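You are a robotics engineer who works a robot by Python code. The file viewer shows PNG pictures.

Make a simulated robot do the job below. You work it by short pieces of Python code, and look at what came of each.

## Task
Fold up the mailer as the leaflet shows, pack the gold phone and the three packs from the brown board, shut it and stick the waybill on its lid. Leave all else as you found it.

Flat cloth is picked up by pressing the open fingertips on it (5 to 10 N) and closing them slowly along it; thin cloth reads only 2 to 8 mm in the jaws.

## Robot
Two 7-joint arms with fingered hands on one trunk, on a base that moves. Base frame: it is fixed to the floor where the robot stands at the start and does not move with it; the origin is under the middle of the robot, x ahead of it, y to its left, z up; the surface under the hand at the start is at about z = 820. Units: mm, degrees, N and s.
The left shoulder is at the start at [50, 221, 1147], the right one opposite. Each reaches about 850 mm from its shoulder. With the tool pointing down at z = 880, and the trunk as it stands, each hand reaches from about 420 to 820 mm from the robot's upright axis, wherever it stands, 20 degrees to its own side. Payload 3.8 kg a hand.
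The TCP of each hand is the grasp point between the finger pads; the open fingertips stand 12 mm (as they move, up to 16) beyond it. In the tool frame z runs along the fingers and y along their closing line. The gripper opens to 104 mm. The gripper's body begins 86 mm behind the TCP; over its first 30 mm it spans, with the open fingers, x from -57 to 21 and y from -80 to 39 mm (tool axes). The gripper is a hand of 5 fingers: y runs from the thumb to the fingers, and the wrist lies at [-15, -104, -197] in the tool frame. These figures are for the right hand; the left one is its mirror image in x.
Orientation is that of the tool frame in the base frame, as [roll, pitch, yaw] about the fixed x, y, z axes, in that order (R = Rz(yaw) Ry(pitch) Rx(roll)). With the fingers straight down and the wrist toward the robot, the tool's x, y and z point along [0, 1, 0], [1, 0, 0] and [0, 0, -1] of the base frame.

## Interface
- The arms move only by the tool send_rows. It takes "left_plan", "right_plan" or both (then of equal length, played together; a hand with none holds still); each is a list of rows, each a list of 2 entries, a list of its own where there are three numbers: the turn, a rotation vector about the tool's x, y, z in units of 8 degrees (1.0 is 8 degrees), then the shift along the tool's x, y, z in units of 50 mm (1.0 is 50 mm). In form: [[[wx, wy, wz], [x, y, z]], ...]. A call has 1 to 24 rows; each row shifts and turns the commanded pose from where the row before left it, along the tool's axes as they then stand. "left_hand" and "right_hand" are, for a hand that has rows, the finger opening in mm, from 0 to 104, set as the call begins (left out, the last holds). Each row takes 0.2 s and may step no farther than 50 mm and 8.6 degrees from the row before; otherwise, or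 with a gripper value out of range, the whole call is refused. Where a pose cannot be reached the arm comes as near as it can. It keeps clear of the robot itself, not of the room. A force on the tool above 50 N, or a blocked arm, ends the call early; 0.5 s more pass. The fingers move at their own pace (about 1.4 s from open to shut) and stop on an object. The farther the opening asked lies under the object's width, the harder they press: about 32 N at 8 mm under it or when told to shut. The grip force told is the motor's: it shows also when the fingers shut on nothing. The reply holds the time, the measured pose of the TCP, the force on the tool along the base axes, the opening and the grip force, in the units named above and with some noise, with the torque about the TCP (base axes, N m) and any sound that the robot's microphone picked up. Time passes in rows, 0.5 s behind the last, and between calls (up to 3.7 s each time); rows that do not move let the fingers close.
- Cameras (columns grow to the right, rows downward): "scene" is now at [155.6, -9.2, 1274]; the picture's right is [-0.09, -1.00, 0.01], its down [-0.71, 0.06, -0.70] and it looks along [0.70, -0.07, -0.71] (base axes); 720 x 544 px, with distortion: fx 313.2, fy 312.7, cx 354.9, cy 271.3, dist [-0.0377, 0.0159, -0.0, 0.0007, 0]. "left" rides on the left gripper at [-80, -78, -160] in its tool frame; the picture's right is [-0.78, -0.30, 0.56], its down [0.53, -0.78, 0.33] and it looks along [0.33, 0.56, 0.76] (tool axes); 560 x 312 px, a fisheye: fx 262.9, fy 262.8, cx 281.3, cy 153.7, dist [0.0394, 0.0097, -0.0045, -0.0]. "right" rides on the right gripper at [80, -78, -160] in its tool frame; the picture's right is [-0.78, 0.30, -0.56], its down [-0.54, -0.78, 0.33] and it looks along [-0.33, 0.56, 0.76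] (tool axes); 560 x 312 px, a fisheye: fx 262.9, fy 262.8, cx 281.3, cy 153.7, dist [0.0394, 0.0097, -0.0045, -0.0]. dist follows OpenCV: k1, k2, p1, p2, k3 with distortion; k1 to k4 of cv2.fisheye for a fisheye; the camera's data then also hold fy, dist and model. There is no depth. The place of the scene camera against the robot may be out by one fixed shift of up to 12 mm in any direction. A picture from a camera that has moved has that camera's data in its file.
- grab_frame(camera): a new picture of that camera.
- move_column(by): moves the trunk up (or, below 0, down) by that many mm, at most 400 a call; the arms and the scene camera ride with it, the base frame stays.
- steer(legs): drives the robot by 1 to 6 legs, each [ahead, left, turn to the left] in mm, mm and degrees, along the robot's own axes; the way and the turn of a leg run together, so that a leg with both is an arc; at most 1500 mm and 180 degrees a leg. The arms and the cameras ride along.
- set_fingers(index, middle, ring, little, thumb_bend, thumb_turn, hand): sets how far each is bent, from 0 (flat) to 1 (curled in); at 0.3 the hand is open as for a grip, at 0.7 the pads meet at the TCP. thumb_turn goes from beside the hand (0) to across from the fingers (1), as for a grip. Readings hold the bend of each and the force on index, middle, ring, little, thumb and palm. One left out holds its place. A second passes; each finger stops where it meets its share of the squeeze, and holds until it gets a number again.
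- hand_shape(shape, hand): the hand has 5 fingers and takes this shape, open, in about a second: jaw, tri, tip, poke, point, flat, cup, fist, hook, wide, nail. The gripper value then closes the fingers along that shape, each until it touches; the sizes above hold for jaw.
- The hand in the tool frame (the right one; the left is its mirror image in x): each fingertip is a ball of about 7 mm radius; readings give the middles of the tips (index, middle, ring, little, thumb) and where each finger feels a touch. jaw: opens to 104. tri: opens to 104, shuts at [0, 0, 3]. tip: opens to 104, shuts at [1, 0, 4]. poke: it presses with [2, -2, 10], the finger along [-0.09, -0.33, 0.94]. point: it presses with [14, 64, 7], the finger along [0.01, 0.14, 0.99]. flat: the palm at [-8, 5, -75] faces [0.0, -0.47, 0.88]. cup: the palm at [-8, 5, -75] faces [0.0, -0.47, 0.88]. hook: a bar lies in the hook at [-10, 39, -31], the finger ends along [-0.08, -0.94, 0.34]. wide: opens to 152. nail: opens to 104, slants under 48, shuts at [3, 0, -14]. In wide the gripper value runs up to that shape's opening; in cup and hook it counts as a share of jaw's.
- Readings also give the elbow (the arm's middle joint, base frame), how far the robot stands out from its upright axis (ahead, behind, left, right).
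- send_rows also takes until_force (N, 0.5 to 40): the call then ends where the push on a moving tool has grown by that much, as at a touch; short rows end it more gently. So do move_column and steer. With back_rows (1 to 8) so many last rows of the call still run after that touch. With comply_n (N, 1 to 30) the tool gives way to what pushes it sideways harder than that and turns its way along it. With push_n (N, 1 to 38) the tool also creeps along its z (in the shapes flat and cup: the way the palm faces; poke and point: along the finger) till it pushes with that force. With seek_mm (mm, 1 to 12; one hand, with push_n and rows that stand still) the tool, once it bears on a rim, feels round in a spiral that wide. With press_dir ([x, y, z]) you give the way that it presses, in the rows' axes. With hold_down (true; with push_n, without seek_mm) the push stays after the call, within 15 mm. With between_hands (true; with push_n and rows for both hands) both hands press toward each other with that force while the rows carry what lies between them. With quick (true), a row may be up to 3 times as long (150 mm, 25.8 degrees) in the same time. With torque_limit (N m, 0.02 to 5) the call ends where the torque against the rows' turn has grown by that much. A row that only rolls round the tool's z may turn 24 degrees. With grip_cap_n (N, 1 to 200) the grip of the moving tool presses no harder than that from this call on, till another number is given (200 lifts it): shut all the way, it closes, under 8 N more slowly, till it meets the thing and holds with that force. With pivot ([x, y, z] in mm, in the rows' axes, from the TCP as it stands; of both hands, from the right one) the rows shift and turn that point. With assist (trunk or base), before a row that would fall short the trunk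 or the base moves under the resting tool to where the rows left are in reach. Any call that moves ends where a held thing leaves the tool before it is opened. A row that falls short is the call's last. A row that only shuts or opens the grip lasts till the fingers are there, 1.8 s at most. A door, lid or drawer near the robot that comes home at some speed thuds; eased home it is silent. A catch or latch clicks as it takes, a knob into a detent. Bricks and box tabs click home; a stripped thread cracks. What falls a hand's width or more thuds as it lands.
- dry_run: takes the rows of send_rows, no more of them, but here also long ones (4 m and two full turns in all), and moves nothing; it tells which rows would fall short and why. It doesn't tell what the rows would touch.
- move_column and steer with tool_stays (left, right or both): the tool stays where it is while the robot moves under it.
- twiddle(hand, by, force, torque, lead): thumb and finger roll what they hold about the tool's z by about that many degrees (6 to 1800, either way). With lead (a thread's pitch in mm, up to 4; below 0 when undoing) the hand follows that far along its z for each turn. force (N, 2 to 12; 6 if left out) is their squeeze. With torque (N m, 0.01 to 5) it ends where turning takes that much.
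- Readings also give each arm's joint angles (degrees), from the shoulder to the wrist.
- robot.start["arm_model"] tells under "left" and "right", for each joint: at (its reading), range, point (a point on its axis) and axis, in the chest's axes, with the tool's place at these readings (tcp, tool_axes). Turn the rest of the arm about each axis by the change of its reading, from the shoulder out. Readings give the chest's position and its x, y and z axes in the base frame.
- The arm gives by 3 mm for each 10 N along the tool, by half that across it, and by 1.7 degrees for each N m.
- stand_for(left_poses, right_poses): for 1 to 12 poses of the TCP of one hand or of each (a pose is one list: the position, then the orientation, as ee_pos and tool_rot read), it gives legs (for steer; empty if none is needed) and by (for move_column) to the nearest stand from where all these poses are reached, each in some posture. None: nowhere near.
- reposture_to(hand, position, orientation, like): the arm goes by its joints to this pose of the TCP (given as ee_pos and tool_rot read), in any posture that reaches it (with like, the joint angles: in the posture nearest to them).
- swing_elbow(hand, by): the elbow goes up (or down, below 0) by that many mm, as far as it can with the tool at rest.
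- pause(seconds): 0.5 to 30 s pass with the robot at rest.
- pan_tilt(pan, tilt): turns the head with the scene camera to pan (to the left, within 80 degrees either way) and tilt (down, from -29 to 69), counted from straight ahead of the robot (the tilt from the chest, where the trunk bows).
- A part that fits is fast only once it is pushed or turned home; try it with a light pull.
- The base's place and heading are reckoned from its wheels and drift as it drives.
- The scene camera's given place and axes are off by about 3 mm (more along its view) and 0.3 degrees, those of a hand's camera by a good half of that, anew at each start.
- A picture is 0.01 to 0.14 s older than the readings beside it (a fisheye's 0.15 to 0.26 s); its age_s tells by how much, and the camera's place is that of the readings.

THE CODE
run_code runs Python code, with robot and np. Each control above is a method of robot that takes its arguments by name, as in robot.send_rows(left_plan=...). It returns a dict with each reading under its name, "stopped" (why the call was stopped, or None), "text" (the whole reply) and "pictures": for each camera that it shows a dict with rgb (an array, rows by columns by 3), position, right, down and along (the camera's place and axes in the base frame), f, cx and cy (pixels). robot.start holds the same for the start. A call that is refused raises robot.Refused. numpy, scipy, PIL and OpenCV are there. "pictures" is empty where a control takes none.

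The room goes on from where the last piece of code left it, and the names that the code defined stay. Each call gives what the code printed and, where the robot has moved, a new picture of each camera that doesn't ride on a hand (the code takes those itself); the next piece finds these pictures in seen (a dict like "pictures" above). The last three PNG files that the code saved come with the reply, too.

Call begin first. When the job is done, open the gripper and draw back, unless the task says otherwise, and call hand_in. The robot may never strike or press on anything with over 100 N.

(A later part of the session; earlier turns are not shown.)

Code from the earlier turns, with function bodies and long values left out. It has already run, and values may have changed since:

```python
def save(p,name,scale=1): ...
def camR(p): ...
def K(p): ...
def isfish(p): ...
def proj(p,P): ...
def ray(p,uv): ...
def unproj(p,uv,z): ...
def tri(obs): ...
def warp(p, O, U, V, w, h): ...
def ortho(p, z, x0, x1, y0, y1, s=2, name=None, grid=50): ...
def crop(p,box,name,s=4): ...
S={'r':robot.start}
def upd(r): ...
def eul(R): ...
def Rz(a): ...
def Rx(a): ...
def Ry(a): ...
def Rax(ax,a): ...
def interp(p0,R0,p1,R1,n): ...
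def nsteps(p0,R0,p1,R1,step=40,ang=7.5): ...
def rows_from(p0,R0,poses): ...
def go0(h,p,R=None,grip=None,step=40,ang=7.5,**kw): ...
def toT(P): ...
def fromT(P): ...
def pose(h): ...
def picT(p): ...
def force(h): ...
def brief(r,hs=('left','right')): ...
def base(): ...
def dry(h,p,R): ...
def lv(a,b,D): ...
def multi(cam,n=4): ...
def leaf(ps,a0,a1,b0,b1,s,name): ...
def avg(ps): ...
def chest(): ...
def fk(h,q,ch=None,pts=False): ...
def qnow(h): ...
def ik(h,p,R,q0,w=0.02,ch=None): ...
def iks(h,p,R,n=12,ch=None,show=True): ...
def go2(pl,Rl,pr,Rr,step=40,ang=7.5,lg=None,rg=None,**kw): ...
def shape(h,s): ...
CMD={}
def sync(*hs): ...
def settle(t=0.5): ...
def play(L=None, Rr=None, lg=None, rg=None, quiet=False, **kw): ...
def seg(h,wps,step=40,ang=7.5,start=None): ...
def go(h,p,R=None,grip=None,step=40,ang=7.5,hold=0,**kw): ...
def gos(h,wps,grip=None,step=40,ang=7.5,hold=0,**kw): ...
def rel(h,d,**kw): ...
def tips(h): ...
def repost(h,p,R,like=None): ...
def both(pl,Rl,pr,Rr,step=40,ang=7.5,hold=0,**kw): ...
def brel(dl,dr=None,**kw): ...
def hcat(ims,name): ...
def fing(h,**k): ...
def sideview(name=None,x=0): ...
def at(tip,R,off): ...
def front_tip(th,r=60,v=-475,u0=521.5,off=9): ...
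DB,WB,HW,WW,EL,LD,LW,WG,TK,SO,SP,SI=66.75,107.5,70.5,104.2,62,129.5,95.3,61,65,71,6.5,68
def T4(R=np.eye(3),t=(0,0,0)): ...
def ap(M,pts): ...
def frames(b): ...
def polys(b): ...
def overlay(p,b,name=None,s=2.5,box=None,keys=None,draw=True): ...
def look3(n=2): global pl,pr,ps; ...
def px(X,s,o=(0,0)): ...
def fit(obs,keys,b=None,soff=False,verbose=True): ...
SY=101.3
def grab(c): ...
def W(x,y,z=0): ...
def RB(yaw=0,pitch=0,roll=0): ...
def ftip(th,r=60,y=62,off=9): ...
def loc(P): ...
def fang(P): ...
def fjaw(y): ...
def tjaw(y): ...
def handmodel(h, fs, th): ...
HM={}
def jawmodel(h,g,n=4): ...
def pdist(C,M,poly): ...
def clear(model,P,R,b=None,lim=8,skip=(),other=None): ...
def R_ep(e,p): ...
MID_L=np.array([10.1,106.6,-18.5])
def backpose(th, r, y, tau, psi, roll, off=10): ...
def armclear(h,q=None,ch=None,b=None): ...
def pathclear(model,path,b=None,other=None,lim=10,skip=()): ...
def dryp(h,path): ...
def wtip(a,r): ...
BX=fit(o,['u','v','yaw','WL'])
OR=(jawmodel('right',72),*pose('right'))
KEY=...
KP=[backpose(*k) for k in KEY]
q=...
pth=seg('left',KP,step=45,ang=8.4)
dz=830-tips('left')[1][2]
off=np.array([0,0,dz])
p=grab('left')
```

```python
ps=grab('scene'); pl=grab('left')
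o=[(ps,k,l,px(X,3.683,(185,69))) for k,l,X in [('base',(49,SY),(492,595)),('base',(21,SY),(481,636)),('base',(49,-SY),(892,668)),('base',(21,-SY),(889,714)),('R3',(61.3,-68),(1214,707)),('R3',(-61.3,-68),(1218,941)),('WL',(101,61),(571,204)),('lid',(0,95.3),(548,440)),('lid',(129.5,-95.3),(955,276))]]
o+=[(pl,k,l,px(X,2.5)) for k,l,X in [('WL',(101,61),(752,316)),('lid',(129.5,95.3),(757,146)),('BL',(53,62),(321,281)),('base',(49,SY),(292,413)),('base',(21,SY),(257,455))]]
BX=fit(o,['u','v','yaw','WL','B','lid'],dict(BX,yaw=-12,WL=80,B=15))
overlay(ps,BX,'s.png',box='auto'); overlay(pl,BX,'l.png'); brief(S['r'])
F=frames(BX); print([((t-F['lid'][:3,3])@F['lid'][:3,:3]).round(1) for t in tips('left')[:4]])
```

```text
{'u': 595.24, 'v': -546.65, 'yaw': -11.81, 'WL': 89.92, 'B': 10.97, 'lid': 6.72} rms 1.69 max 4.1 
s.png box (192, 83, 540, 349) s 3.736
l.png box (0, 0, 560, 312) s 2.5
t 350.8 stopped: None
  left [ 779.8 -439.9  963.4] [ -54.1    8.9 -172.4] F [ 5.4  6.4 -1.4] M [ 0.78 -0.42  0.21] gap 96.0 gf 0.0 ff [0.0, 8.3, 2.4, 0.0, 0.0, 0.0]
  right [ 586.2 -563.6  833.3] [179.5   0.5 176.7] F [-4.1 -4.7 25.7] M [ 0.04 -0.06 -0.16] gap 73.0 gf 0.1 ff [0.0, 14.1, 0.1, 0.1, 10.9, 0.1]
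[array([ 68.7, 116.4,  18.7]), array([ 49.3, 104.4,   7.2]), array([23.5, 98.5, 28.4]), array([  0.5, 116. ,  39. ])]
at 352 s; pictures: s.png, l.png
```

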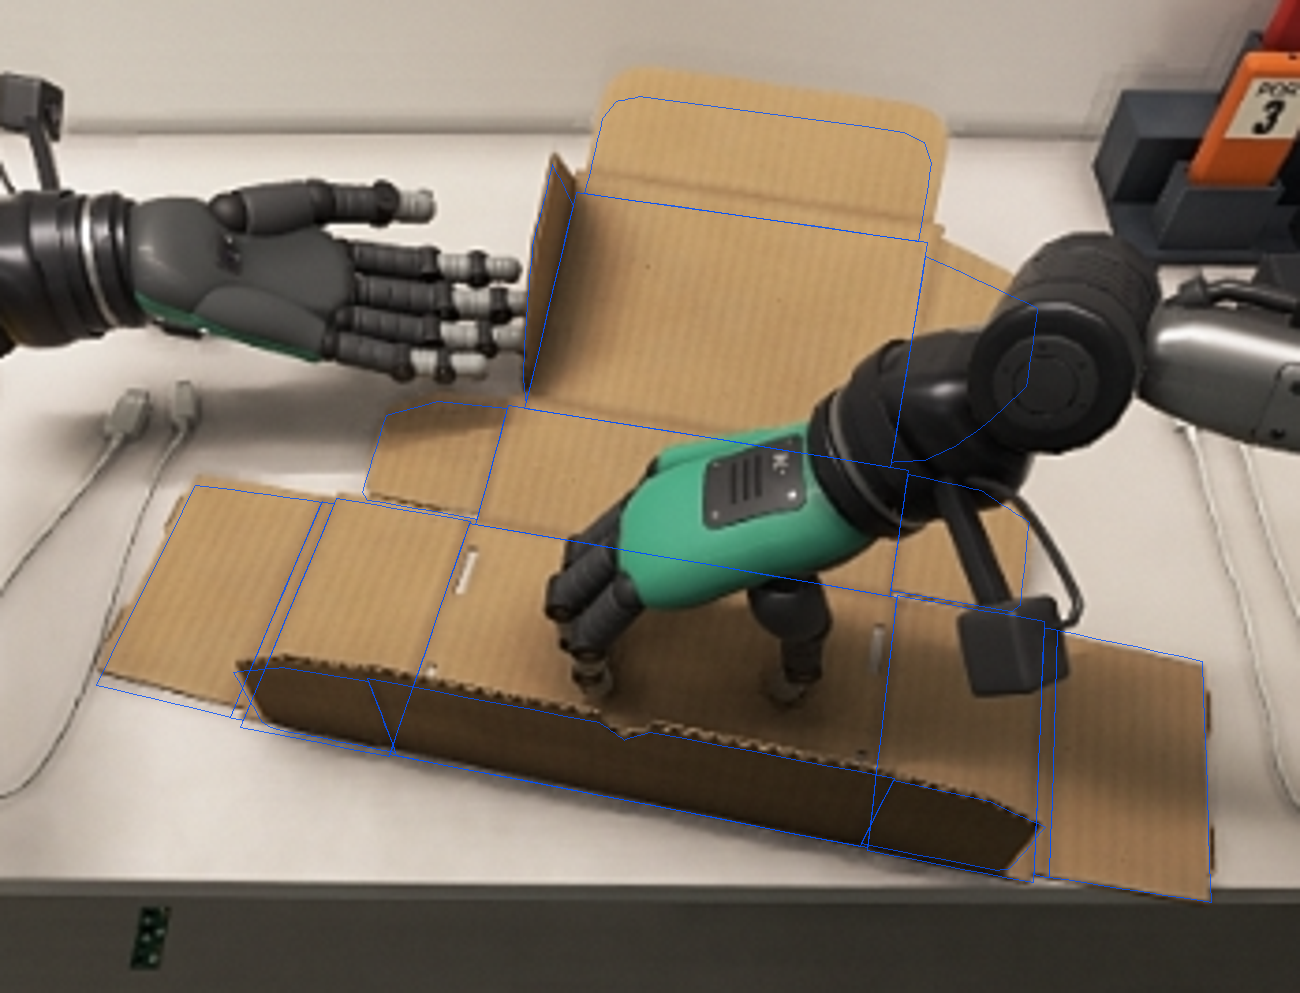

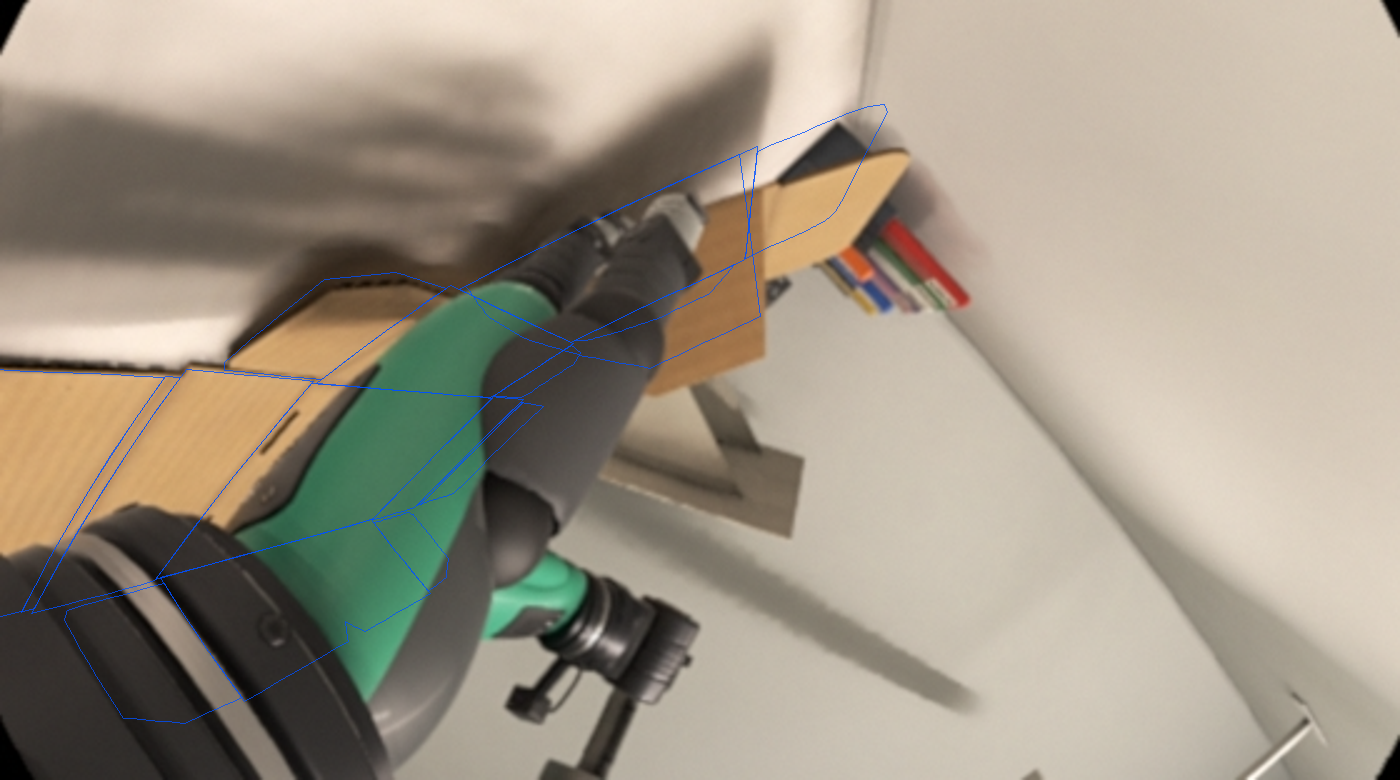

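```python
settle(); brief(S['r'],('left',)); print(S['r']['left_fingertips'])
Pc,Rc_=CMD['left']; tipc=Pc+Rc_@MID_L; l=loc(tips('left')[1]); lc=loc(tipc); print(l,lc)
r0=np.hypot(l[0]-DB,l[2]); a0=np.degrees(np.arctan2(l[2],l[0]-DB)); print(r0,a0,np.degrees(np.arctan2(lc[2],lc[0]-DB)))
ax=Rz(BX['yaw'])@np.array([0,-1,0.]); hinge=W(DB,0,0)
def rot_about(P,R,c,axis,a,ar=None,off=np.zeros(3)):
    tip=P+R@off; tip2=c+Rax(axis,a)@(tip-c); R2=Rax(axis,a if ar is None else ar)@R
    return tip2-R2@off,R2
for k in range(4):
    P,R=rot_about(*CMD['left'],hinge,ax,5,4.5,MID_L)
    push=-force('left')@ax
    P=P+ax*np.clip((6-push)*0.3,-1,1)
    r=go('left',P,R,step=4,quiet=True); l=loc(tips('left')[1])
    print(round(np.degrees(np.arctan2(l[2],l[0]-DB)),1),l,force('left'),r['left_finger forces'],r['stopped'],qnow('left'))
    if sum(r['left_finger forces'])<1: break
settle()
p=grab('left'); save(p,'l.png',2.5); overlay(grab('scene'),dict(BX,B=35),'s.png',box='auto')
```

```text
t 352.4 stopped: None
  left [ 780.2 -438.3  962.7] [ -54.     9.  -172.1] F [ 5.1  7.6 -0.6] M [ 0.78 -0.54  0.3 ] gap 96.0 gf 0.0 ff [0.0, 10.0, 0.6, 0.1, 0.0, 0.0]
[[-12.2, 95.9, -24.1], [10.0, 104.2, -16.7], [32.1, 98.1, -25.2], [54.4, 74.9, -37.7], [-40.3, 56.0, -47.3]]
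[179.52 100.63  45.68] [176.02  92.58  43.76]
121.66869579362627 22.051253391824073 21.827623287045864
25.9 [176.84 100.56  53.46] [ 5.85  6.35 -1.2 ] [0.0, 7.9, 2.0, 0.1, 0.1, 0.0] None [ 36.3  12.5  -2.8  60.5 102.9 -86.1  77.5]
31.6 [169.1  100.23  62.94] [ 5.93  5.21 -0.6 ] [0.0, 6.9, 2.1, 0.1, 0.0, 0.0] None [ 34.   12.4  -1.5  63.8 103.9 -86.6  74.6]
35.4 [165.98 100.31  70.57] [ 4.68  6.37 -1.3 ] [0.0, 7.0, 2.3, 0.0, 0.0, 0.0] None [ 32.   12.2  -0.4  66.5 104.8 -87.1  71.6]
40.1 [158.39 100.56  77.28] [4.69 5.11 0.  ] [0.1, 6.7, 2.6, 0.1, 0.1, 0.0] None [ 30.   11.9   0.9  69.  106.  -88.   67.8]
s.png box (192, 48, 540, 349) s 3.322
at 358 s; pictures: scene, l.png, s.png
```

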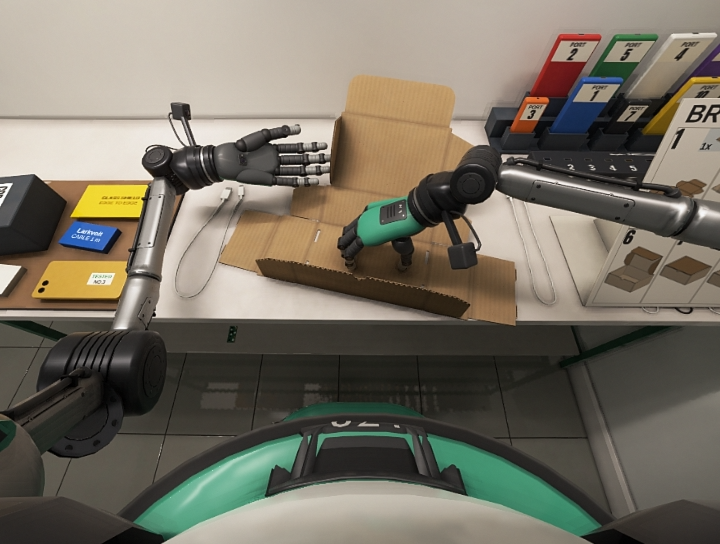

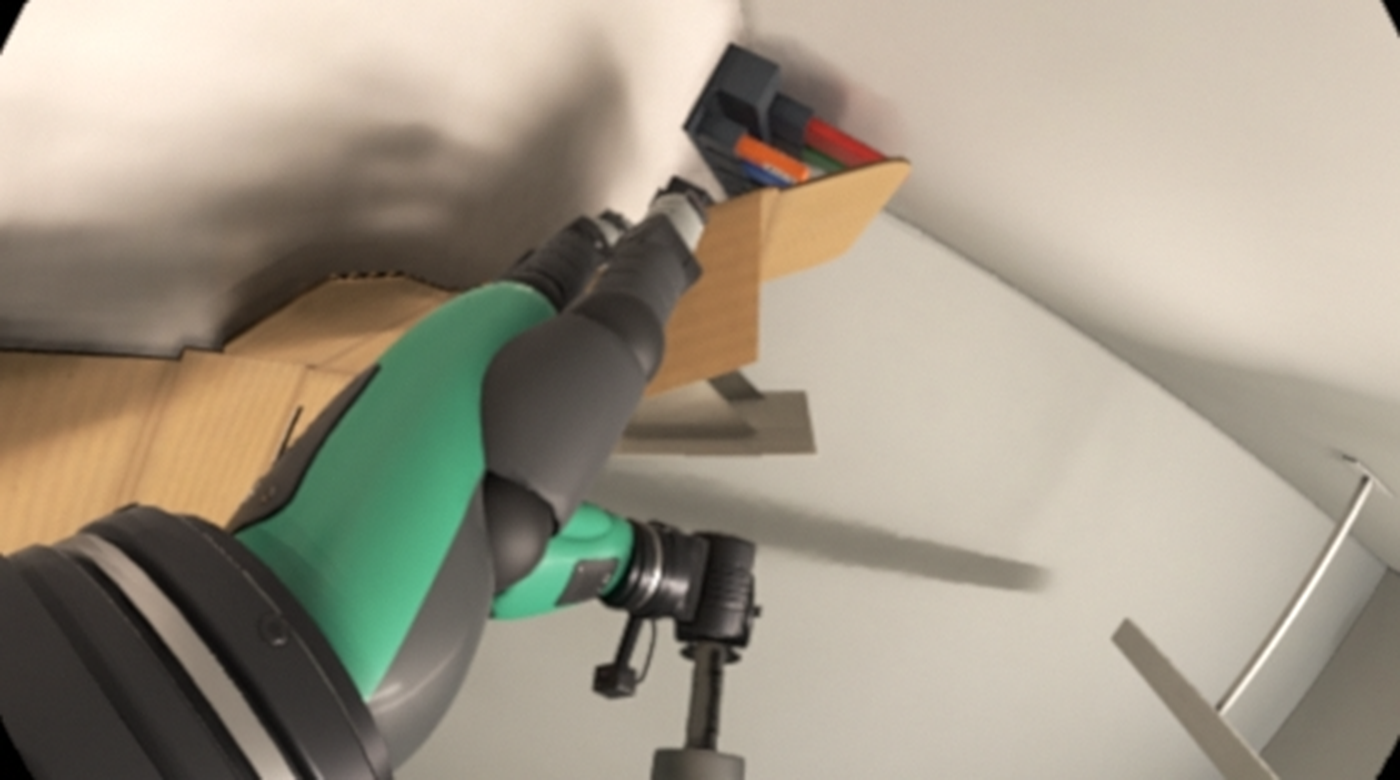

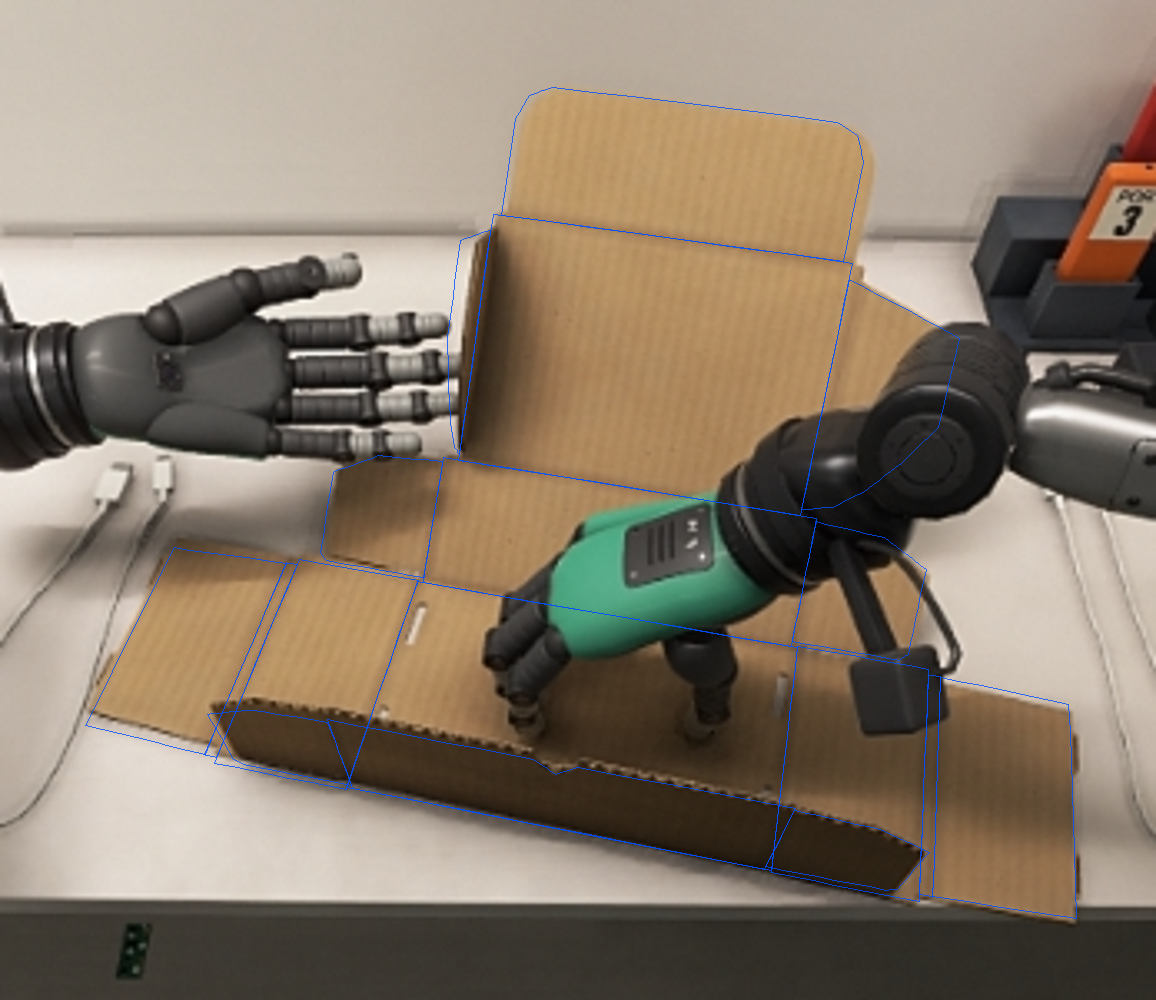

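```python
for B in(70,75,80,85): print(B,clear(jawmodel('right',72),*pose('right'),dict(BX,B=B,lid=10),lim=30,skip=('table','base')))
for k in range(8):
    P,R=rot_about(*CMD['left'],hinge,ax,5,4.5,MID_L)
    push=-force('left')@ax
    P=P+ax*np.clip((6-push)*0.3,-1,1)
    r=go('left',P,R,step=4,quiet=True); l=loc(tips('left')[1])
    print(round(np.degrees(np.arctan2(l[2],l[0]-DB)),1),l,force('left'),r['left_finger forces'],r['stopped'],qnow('left'),armclear('left')['table'])
    if sum(r['left_finger forces'])<1 or r['stopped']: break
settle()
p=grab('left'); save(p,'l.png',2.5); overlay(grab('scene'),dict(BX,B=72,lid=10),'s.png',box='auto')
```

```text
70 {}
75 {'WR': ('wrist0', 29)}
80 {'lid': ('wrist0', 14), 'T': ('wrist0', 16), 'WR': ('wrist0', 13)}
85 {'B': ('ltip', 29), 'lid': ('wrist0', -2), 'T': ('wrist0', 0), 'WR': ('wrist0', -3)}
45.8 [149.66 100.41  85.38] [3.86 5.98 0.4 ] [0.0, 5.4, 2.3, 0.0, 0.1, 0.0] None [ 28.   11.7   1.9  71.6 106.9 -88.7  64.6] 56
51.0 [142.33  99.83  93.18] [ 3.14  5.63 -0.5 ] [0.1, 7.2, 1.8, 0.0, 0.0, 0.1] None [ 26.4  11.6   2.9  73.4 107.8 -90.   60.5] 54
55.4 [134.16 101.3   97.63] [4.25 5.48 0.  ] [0.0, 6.1, 0.7, 0.0, 0.1, 0.0] None [ 24.2  13.1   1.7  75.6 111.3 -89.   56.4] 50
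61.6 [123.39 102.2  104.54] [ 2.63  6.19 -1.6 ] [0.0, 9.0, 0.0, 0.1, 0.0, 0.0] None [ 22.3  12.8   2.8  77.5 111.9 -90.1  52.2] 47
65.9 [114.48  96.18 106.51] [-0.22 -0.29 -0.2 ] [0.1, 0.0, 0.0, 0.0, 0.0, 0.1] None [ 21.2  12.2   3.4  77.8 113.4 -92.5  48.2] 42
s.png box (192, 41, 540, 348) s 3.257
at 365 s; pictures: scene, l.png, s.png
```

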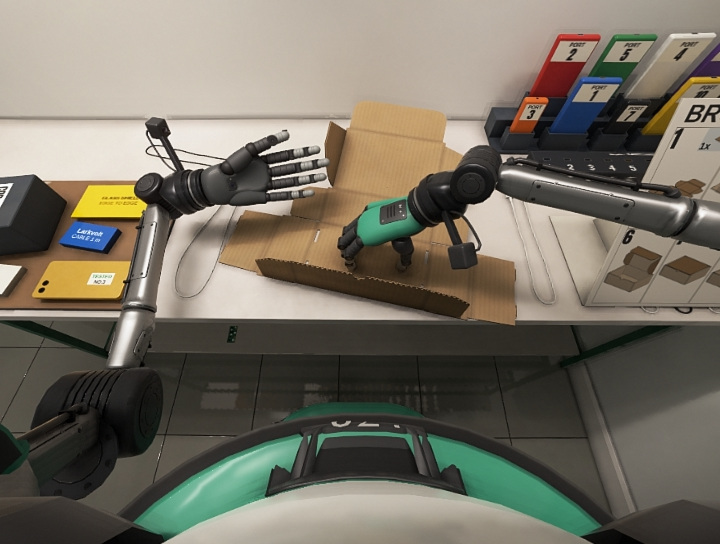

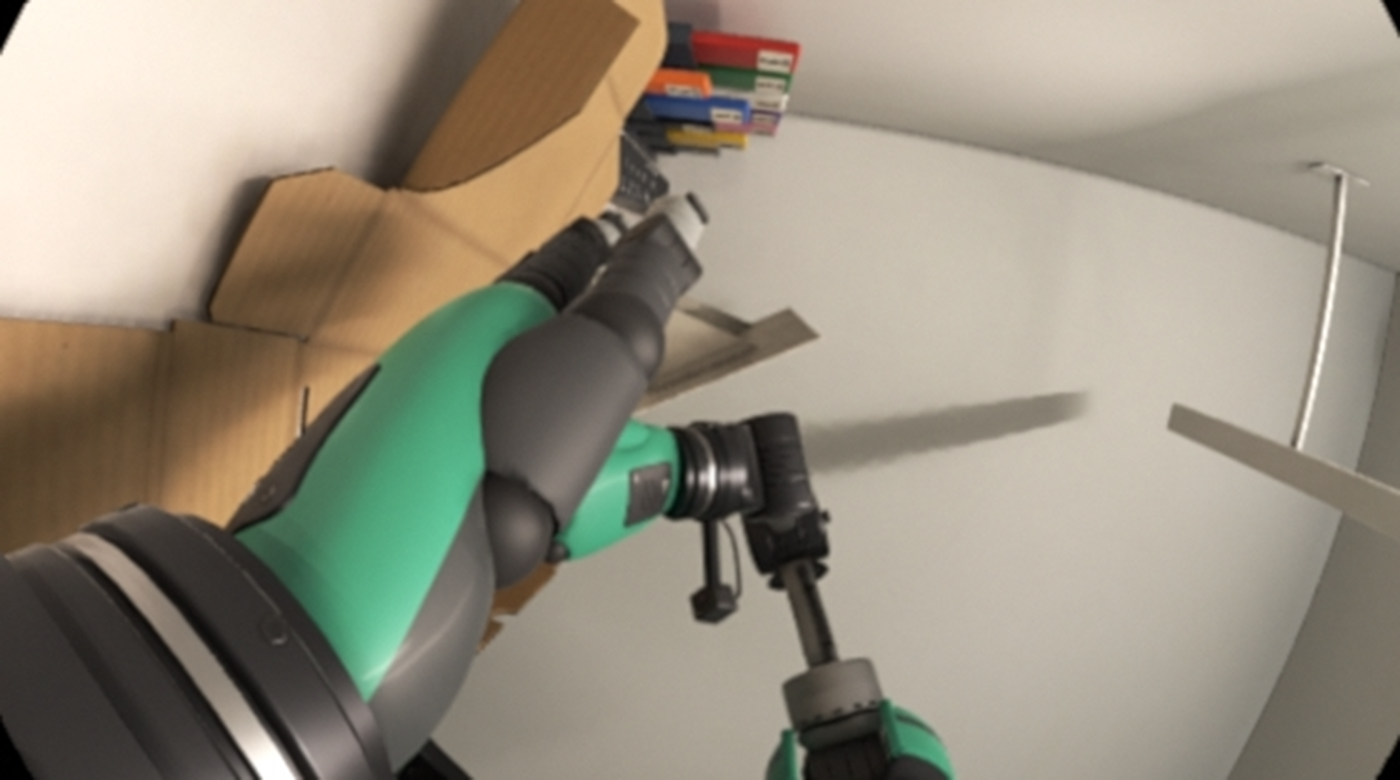

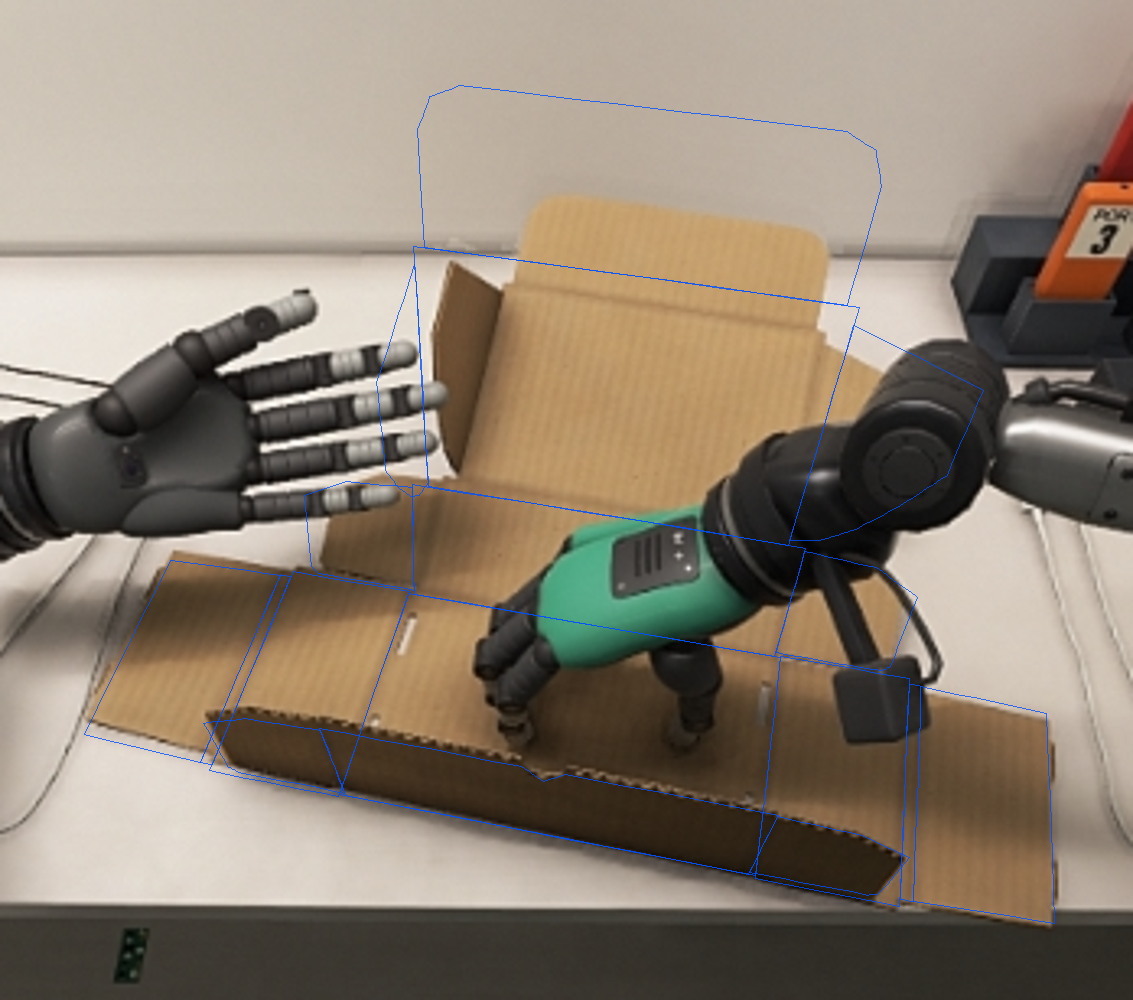

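```python
ps=grab('scene'); pl=grab('left')
o=[(ps,k,l,px(X,3.257,(192,41))) for k,l,X in [('base',(49,SY),(414,615)),('base',(21,SY),(402,654)),('base',(49,-SY),(766,682)),('base',(21,-SY),(763,724)),('R3',(61.3,-68),(1046,713)),('R3',(-61.3,-68),(1053,925)),('WL',(101,61),(451,262)),('lid',(0,95.3),(461,476)),('lid',(129.5,-95.3),(825,332)),('lid',(129.5,95.3),(507,285))]]
o+=[(pl,k,l,px(X,2.5)) for k,l,X in [('WL',(101,61),(639,20)),('WL',(56,61),(582,113)),('BL',(53,62),(272,179)),('base',(49,SY),(305,388)),('base',(21,SY),(302,434))]]
BX=fit(o,['u','v','yaw','WL','B','lid'],dict(BX,WL=60,B=20))
P,R=CMD['left']; go('left',P+np.array([0,70,40]),R,step=20)
sync('right'); rel('right',[0,0,110],step=25); settle(); sync()
print(clear(jawmodel('right',30),W(-DB-1,-10,50),RB(0),BX,lim=10))
gos('right',[(W(-DB-1,-10,120),RB(0))],grip=36,hold=1)
overlay(grab('right'),BX,'r.png')
```

```text
{'u': 596.31, 'v': -547.44, 'yaw': -12.36, 'WL': 75.56, 'B': 21.31, 'lid': -0.42} rms 1.68 max 8.3 
t 366.5 stopped: None
  left [ 659.4 -345.3 1033. ] [ -35.6   45.1 -164.9] F [ 0.1 -0.1  0.7] M [ 0.01 -0.02  0.02] gap 96.0 gf 0.1 ff [0.0, 0.0, 0.0, 0.0, 0.0, 0.0]
t 368.1 stopped: None
  right [ 586.5 -564.4  930.7] [-180.     0.1  177. ] F [-0.4 -0.4  0.4] M [-0.01 -0.03  0.  ] gap 73.3 gf 0.1 ff [0.0, 0.0, 0.0, 0.0, 0.1, 0.0]
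{}
t 372.1 stopped: None
  right [ 529.2 -542.5  942.9] [180.   -0.3  77.5] F [-0.1 -1.2 -0.1] M [ 0.   -0.01 -0.01] gap 35.6 gf 0.1 ff [0.1, 0.1, 0.1, 0.1, 0.0, 0.1]
r.png box (0, 0, 560, 312) s 2.5
at 372 s; pictures: scene, r.png
```

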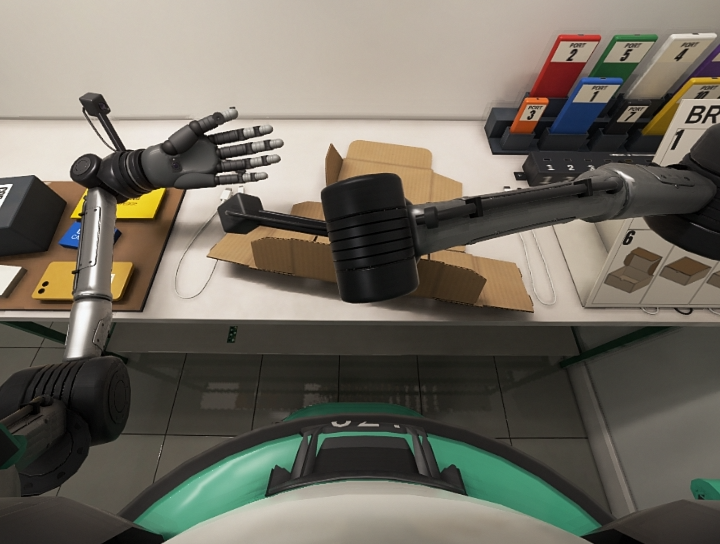

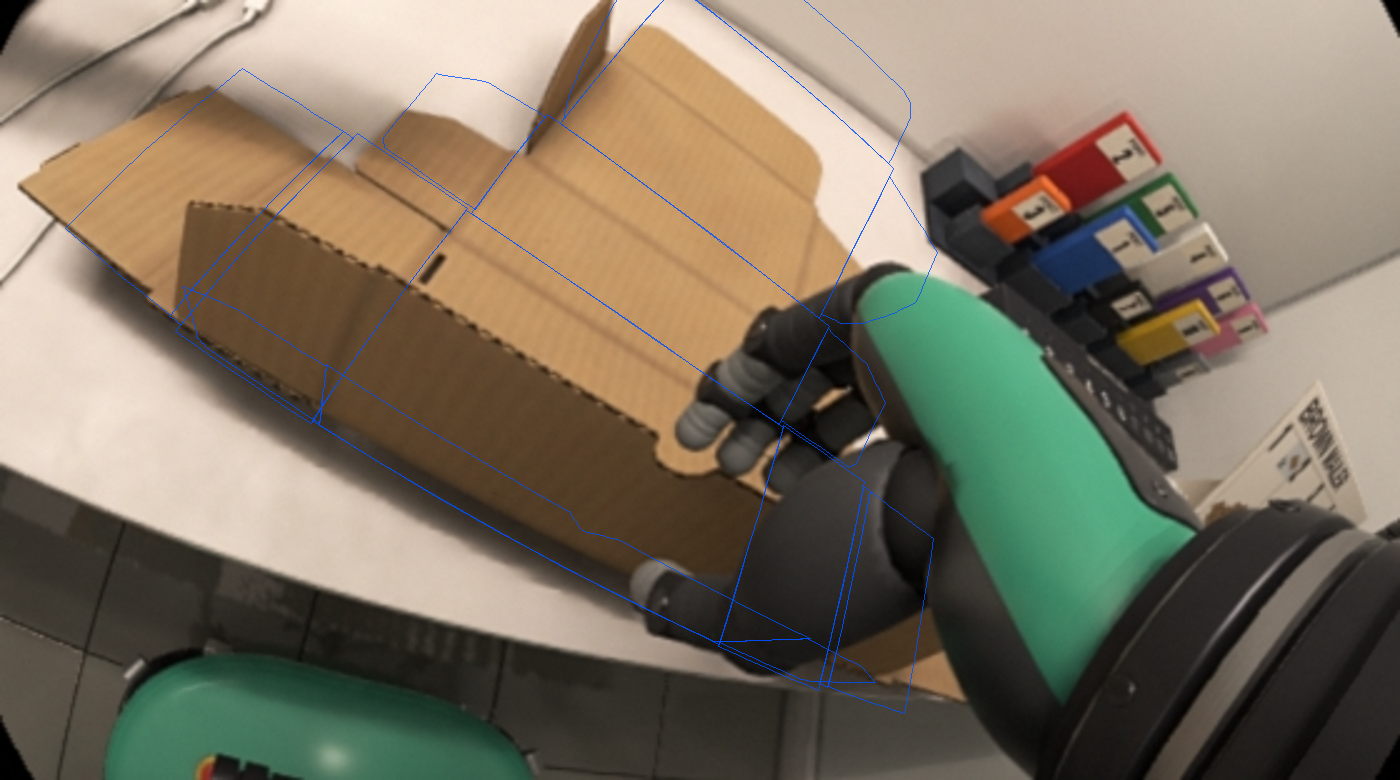

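```python
rel('right',[0,0,25],step=15)
_frames0=frames
def frames(b):
    f=_frames0(b)
    if b.get('tilt',0):
        M0=f['base']; A=M0@T4(t=(DB,0,0))@T4(Ry(b['tilt']))@T4(t=(-DB,0,0))@np.linalg.inv(M0)
        f={k:A@v for k,v in f.items()}
    return f
BX['tilt']=0
pr=grab('right'); bt=dict(BX,tilt=21,WL=65)
overlay(pr,bt,'r.png')
```

```text
t 373.0 stopped: None
  right [ 528.1 -541.3  969. ] [179.8  -0.2  77.7] F [0.2 0.6 0.3] M [-0.01 -0.    0.01] gap 35.6 gf 0.1 ff [0.0, 0.0, 0.0, 0.0, 0.0, 0.0]
r.png box (0, 0, 560, 312) s 2.5
at 373 s; pictures: scene, r.png
```

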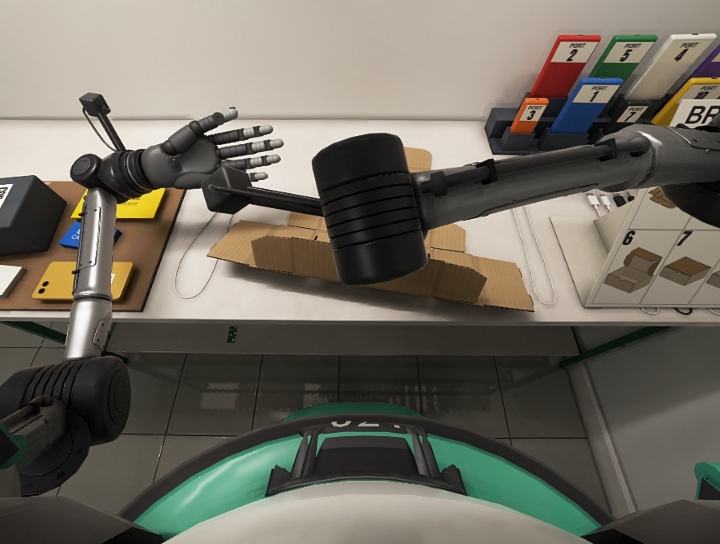

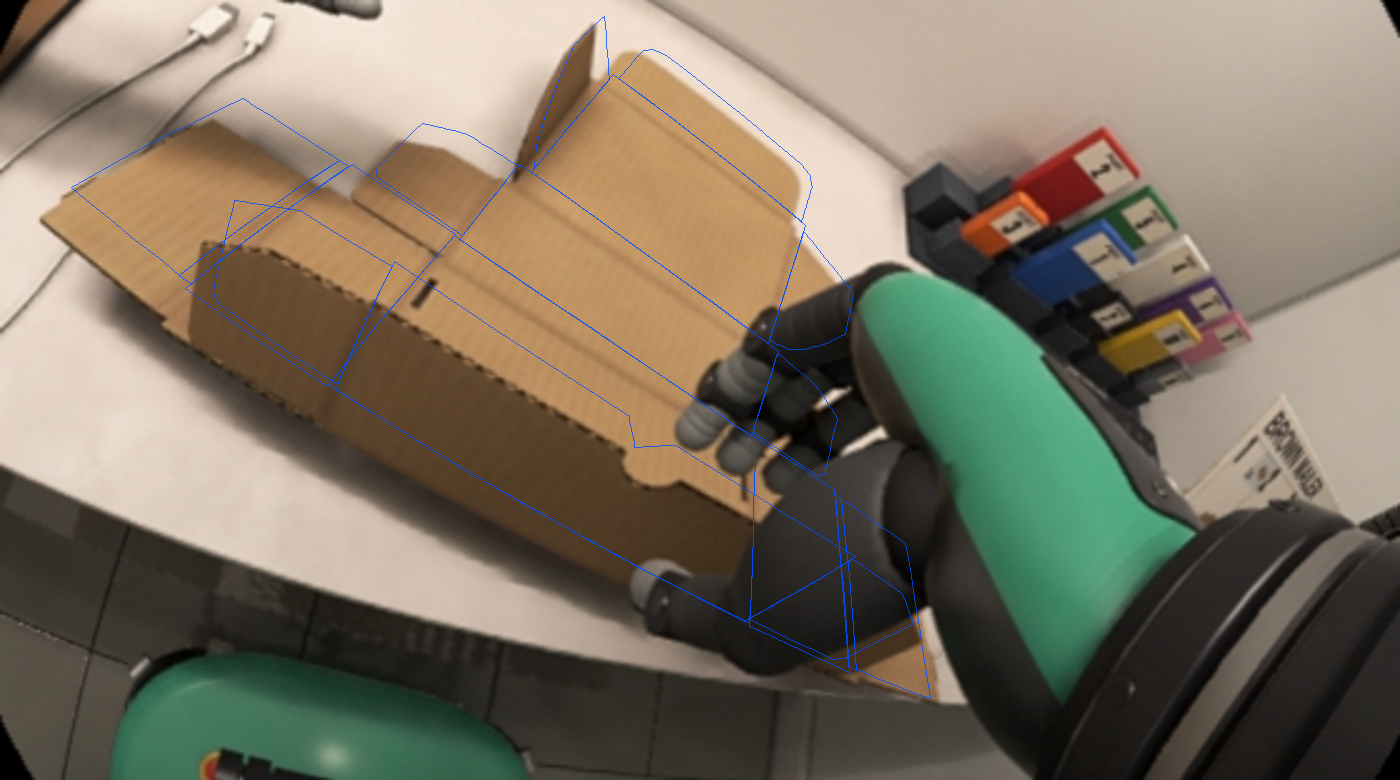

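```python
o=[(pr,k,l,px(X,2.5)) for k,l,X in [('base',(49,SY),(434,281)),('base',(21,SY),(415,306)),('L3',(61.3,68),(213,120)),('L3',(-61.3,68),(41,218)),('BL',(53,62),(398,142)),('lid',(0,95.3),(516,181)),('WL',(101,61),(595,24)),('FL',(-53,62),(203,243)),('F',(-59.5,0),(645,485)),('lid',(129.5,-95.3),(795,233)),('R3',(-61.3,-68),(938,702))]]
BX=fit(o,['u','v','yaw','WL','B','tilt','F','L'],bt)
overlay(pr,BX,'r.png'); overlay(grab('scene'),BX,'s.png',box='auto')
```

```text
{'u': 582.44, 'v': -547.44, 'yaw': -9.9, 'WL': 72.35, 'B': 23.6, 'tilt': 23.48, 'F': 82.84, 'L': 1.16} rms 1.03 max 2.6 
r.png box (0, 0, 560, 312) s 2.5
s.png box (180, 114, 559, 334) s 3.43
at 373 s; pictures: r.png, s.png
```

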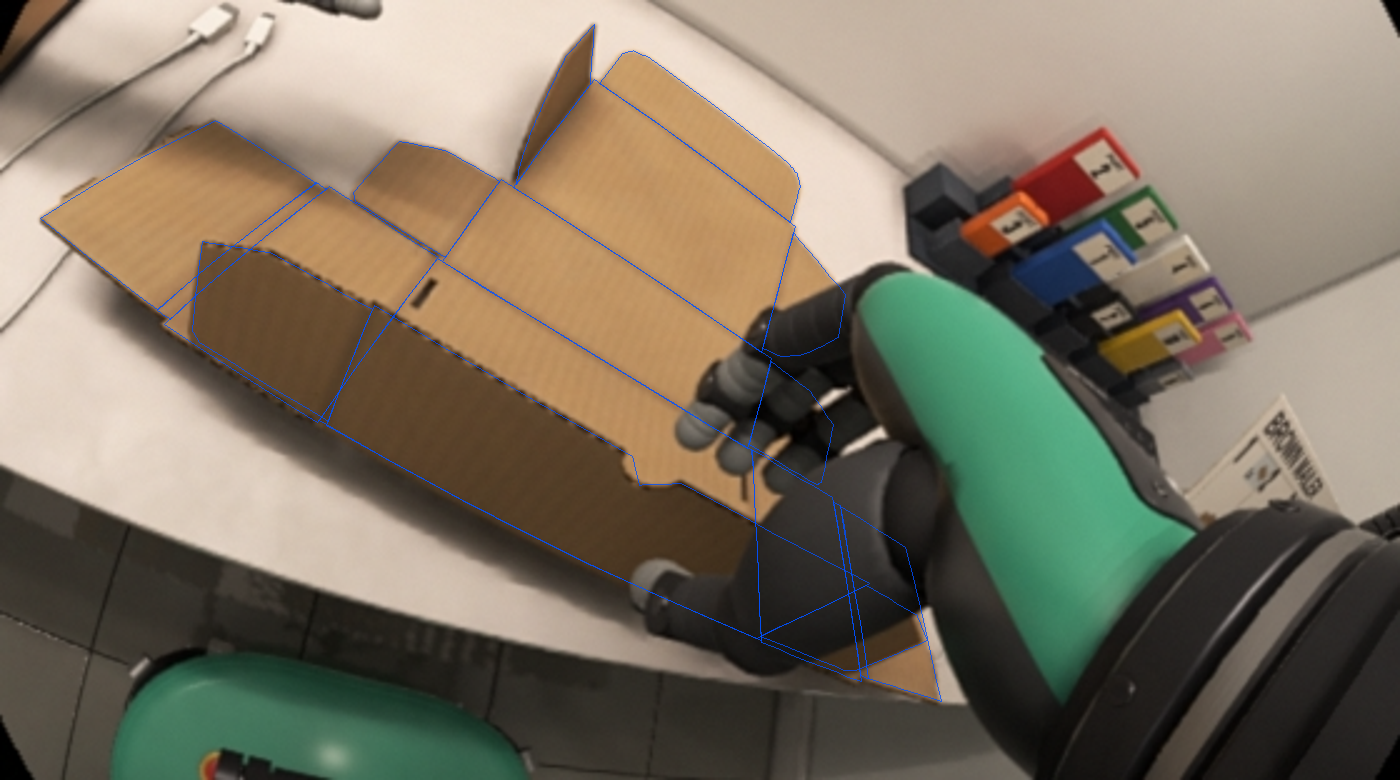

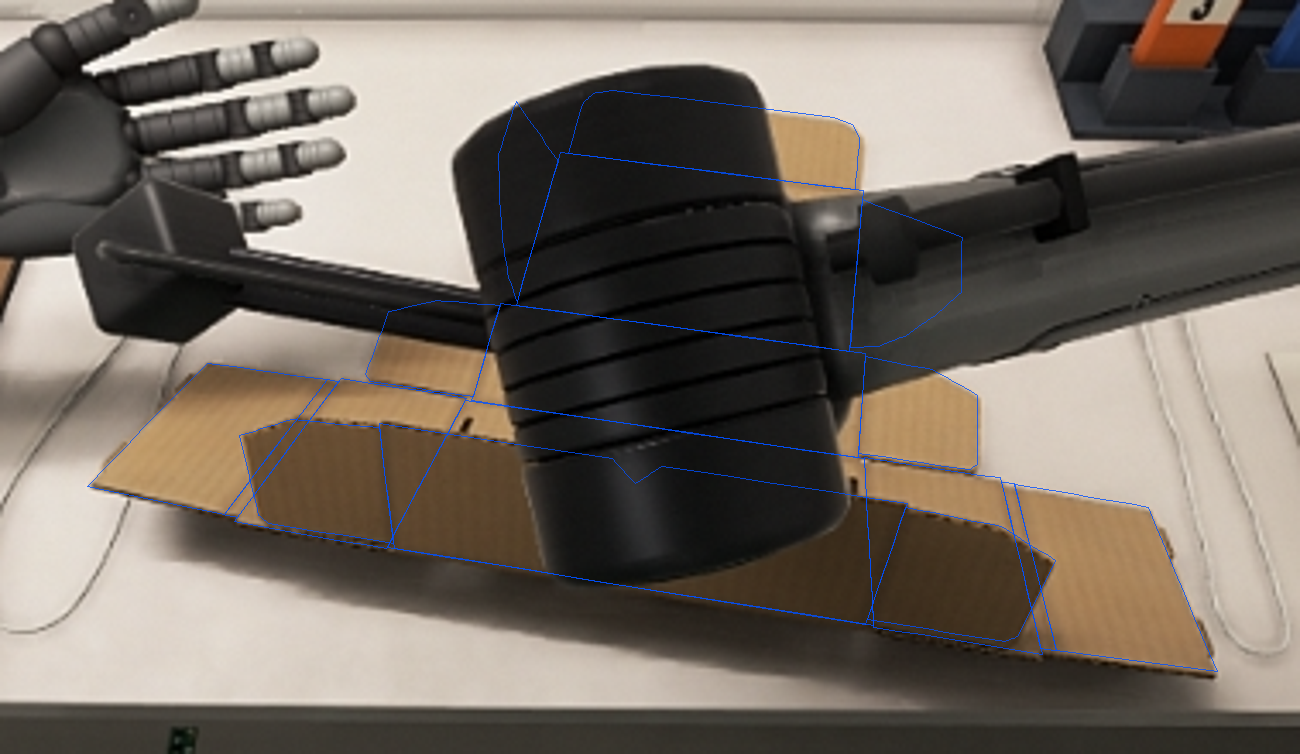

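```python
def panelpose(b,k,pt,Rloc):
    M=frames(b)[k]; return ap(M,[pt])[0], M[:3,:3]@Rloc
RF=np.c_[[0,1,0],[0,0,1],[1,0,0]].astype(float)
Pa,Ra=panelpose(BX,'F',(-95,-28,-1.5),RF); Pg,Rg=panelpose(BX,'F',(-48,-28,-1.5),RF)
print(Pa,eul(Ra),pathclear(jawmodel('right',36),seg('right',[(Pa,Ra),(Pg,Rg)],step=10),BX,(HM['left']['flat'],*pose('left'))))
gos('right',[(Pa,Ra)],step=20); gos('right',[(Pg,Rg)],step=8,hold=1)
rel('right',[0,0,0],grip=0,grip_cap_n=15,hold=5)
b1=dict(BX,tilt=0); b2=dict(b1,u=590,v=-553,yaw=2)
path=[panelpose(dict(BX,tilt=t),'F',(-48,-28,-1.5),RF) for t in np.linspace(BX['tilt'],3,8)]
play(Rr=path)
save(grab('right'),'r.png',2)
```

```text
[ 547.64 -569.79  967.28] [-163.68    0.     80.1 ] {}
t 374.8 stopped: None
  right [ 548.4 -569.9  969. ] [-163.6    0.1   80. ] F [-0.4  1.1 -0.5] M [ 0.01 -0.01 -0.01] gap 35.6 gf 0.0 ff [0.0, 0.0, 0.0, 0.1, 0.0, 0.1]
t 376.6 stopped: None
  right [ 535.1 -568.4  923.6] [-163.6    0.1   80. ] F [ 0.5 -0.5  0.7] M [-0.01 -0.03  0.04] gap 35.6 gf 0.1 ff [0.0, 0.0, 0.0, 0.0, 0.0, 0.0]
t 379.1 stopped: None
  right [ 535.  -568.2  923.8] [-163.6    0.    80. ] F [ 0.7  0.2 -0.4] M [ 0.04 -0.01  0.04] gap 0.0 gf 15.6 ff [7.7, 4.6, 1.2, 0.6, 14.3, 0.0]
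t 381.2 stopped: None
  right [ 507.7 -563.   878.9] [175.7  -0.1  80. ] F [0.9 0.  0.3] M [-0.01 -0.    0.  ] gap 0.0 gf 14.9 ff [8.1, 4.6, 0.9, 0.1, 14.1, 0.1]
at 381 s; pictures: scene, r.png
```

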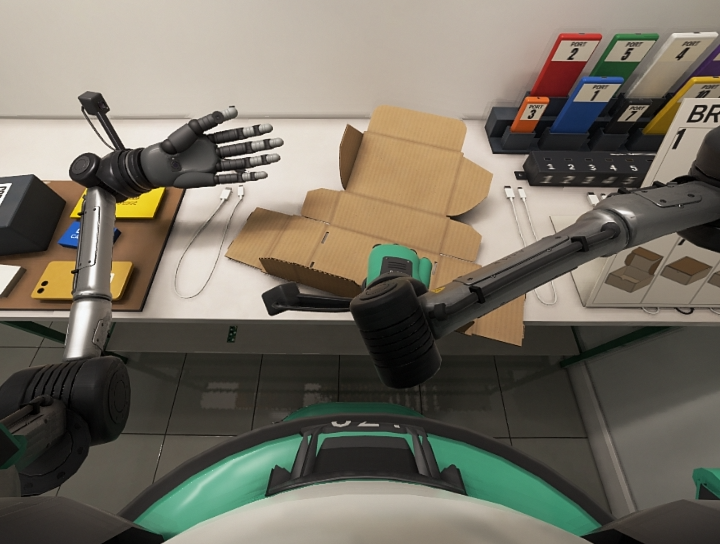

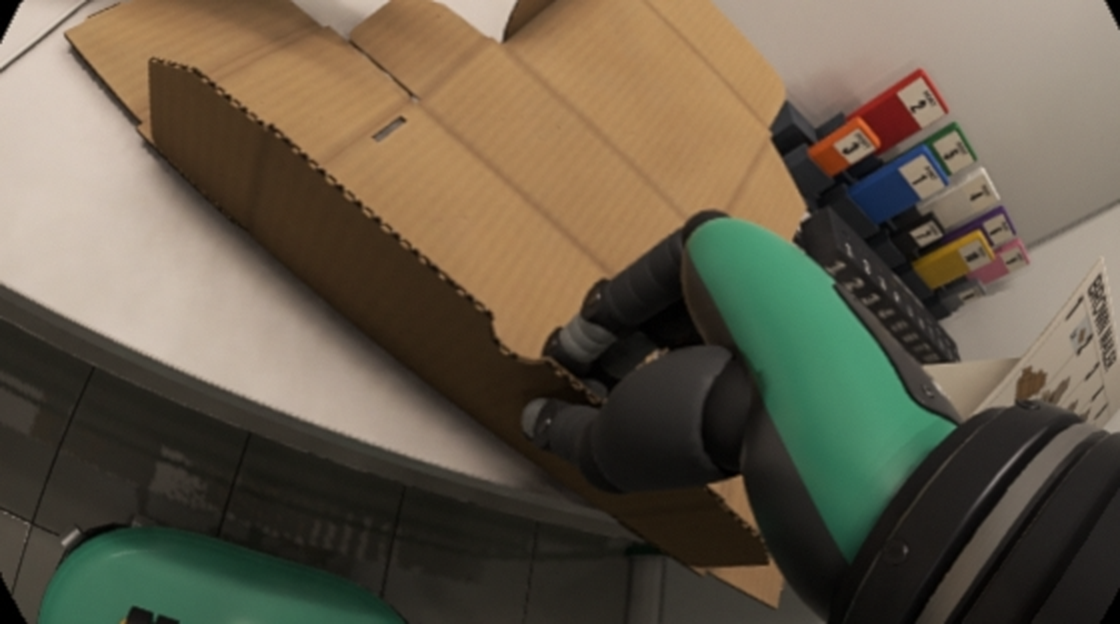

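```python
pr=grab('right')
o=[(pr,k,l,px(X,2)) for k,l,X in [('base',(49,SY),(403,119)),('base',(21,SY),(374,137)),('L3',(-61.3,68),(66,33)),('lid',(0,95.3),(503,40)),('FL',(-53,62),(152,60)),('F',(-59.5,0),(512,352)),('R3',(-61.3,-68),(778,604)),('FR',(-53,-62),(766,562))]]
BX=fit(o,['u','v','yaw','B','tilt','F'],dict(BX,tilt=3,yaw=-18))
def carry(h,b0,b1,k='F',n=10):
    M0=frames(b0)[k]; P,R=CMD[h]; out=[]
    for t in np.linspace(0,1,n+1)[1:]:
        bt={q:b0[q]+(b1[q]-b0[q])*t for q in b0}; A=frames(bt)[k]@np.linalg.inv(M0)
        out.append((A[:3,:3]@P+A[:3,3],A[:3,:3]@R))
    return out
b2=dict(BX,u=592,v=-553,yaw=2)
path=carry('right',BX,b2,n=14); print(dryp('right',path))
play(Rr=path); BX=b2
overlay(grab('right'),BX,'r.png')
```

```text
{'u': 586.22, 'v': -555.8, 'yaw': -17.41, 'B': 27.71, 'tilt': 1.54, 'F': 83.8} rms 1.38 max 3.2 
every row is in reach
t 383.5 stopped: None
  right [ 516.1 -577.7  877.4] [175.8   0.1  93.4] F [-0.3  0.5  0.1] M [-0.04  0.01 -0.02] gap 0.0 gf 14.6 ff [10.9, 3.8, 0.4, 0.0, 15.1, 0.1]
  > right hand out of reach, approached as far as the arm can: row 11 (row 11: joint 4 at its end (1 is at the shoulder); short by 3.0 mm and 1.0 degrees)
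r.png box (0, 0, 560, 312) s 2.5
at 384 s; pictures: scene, r.png
```

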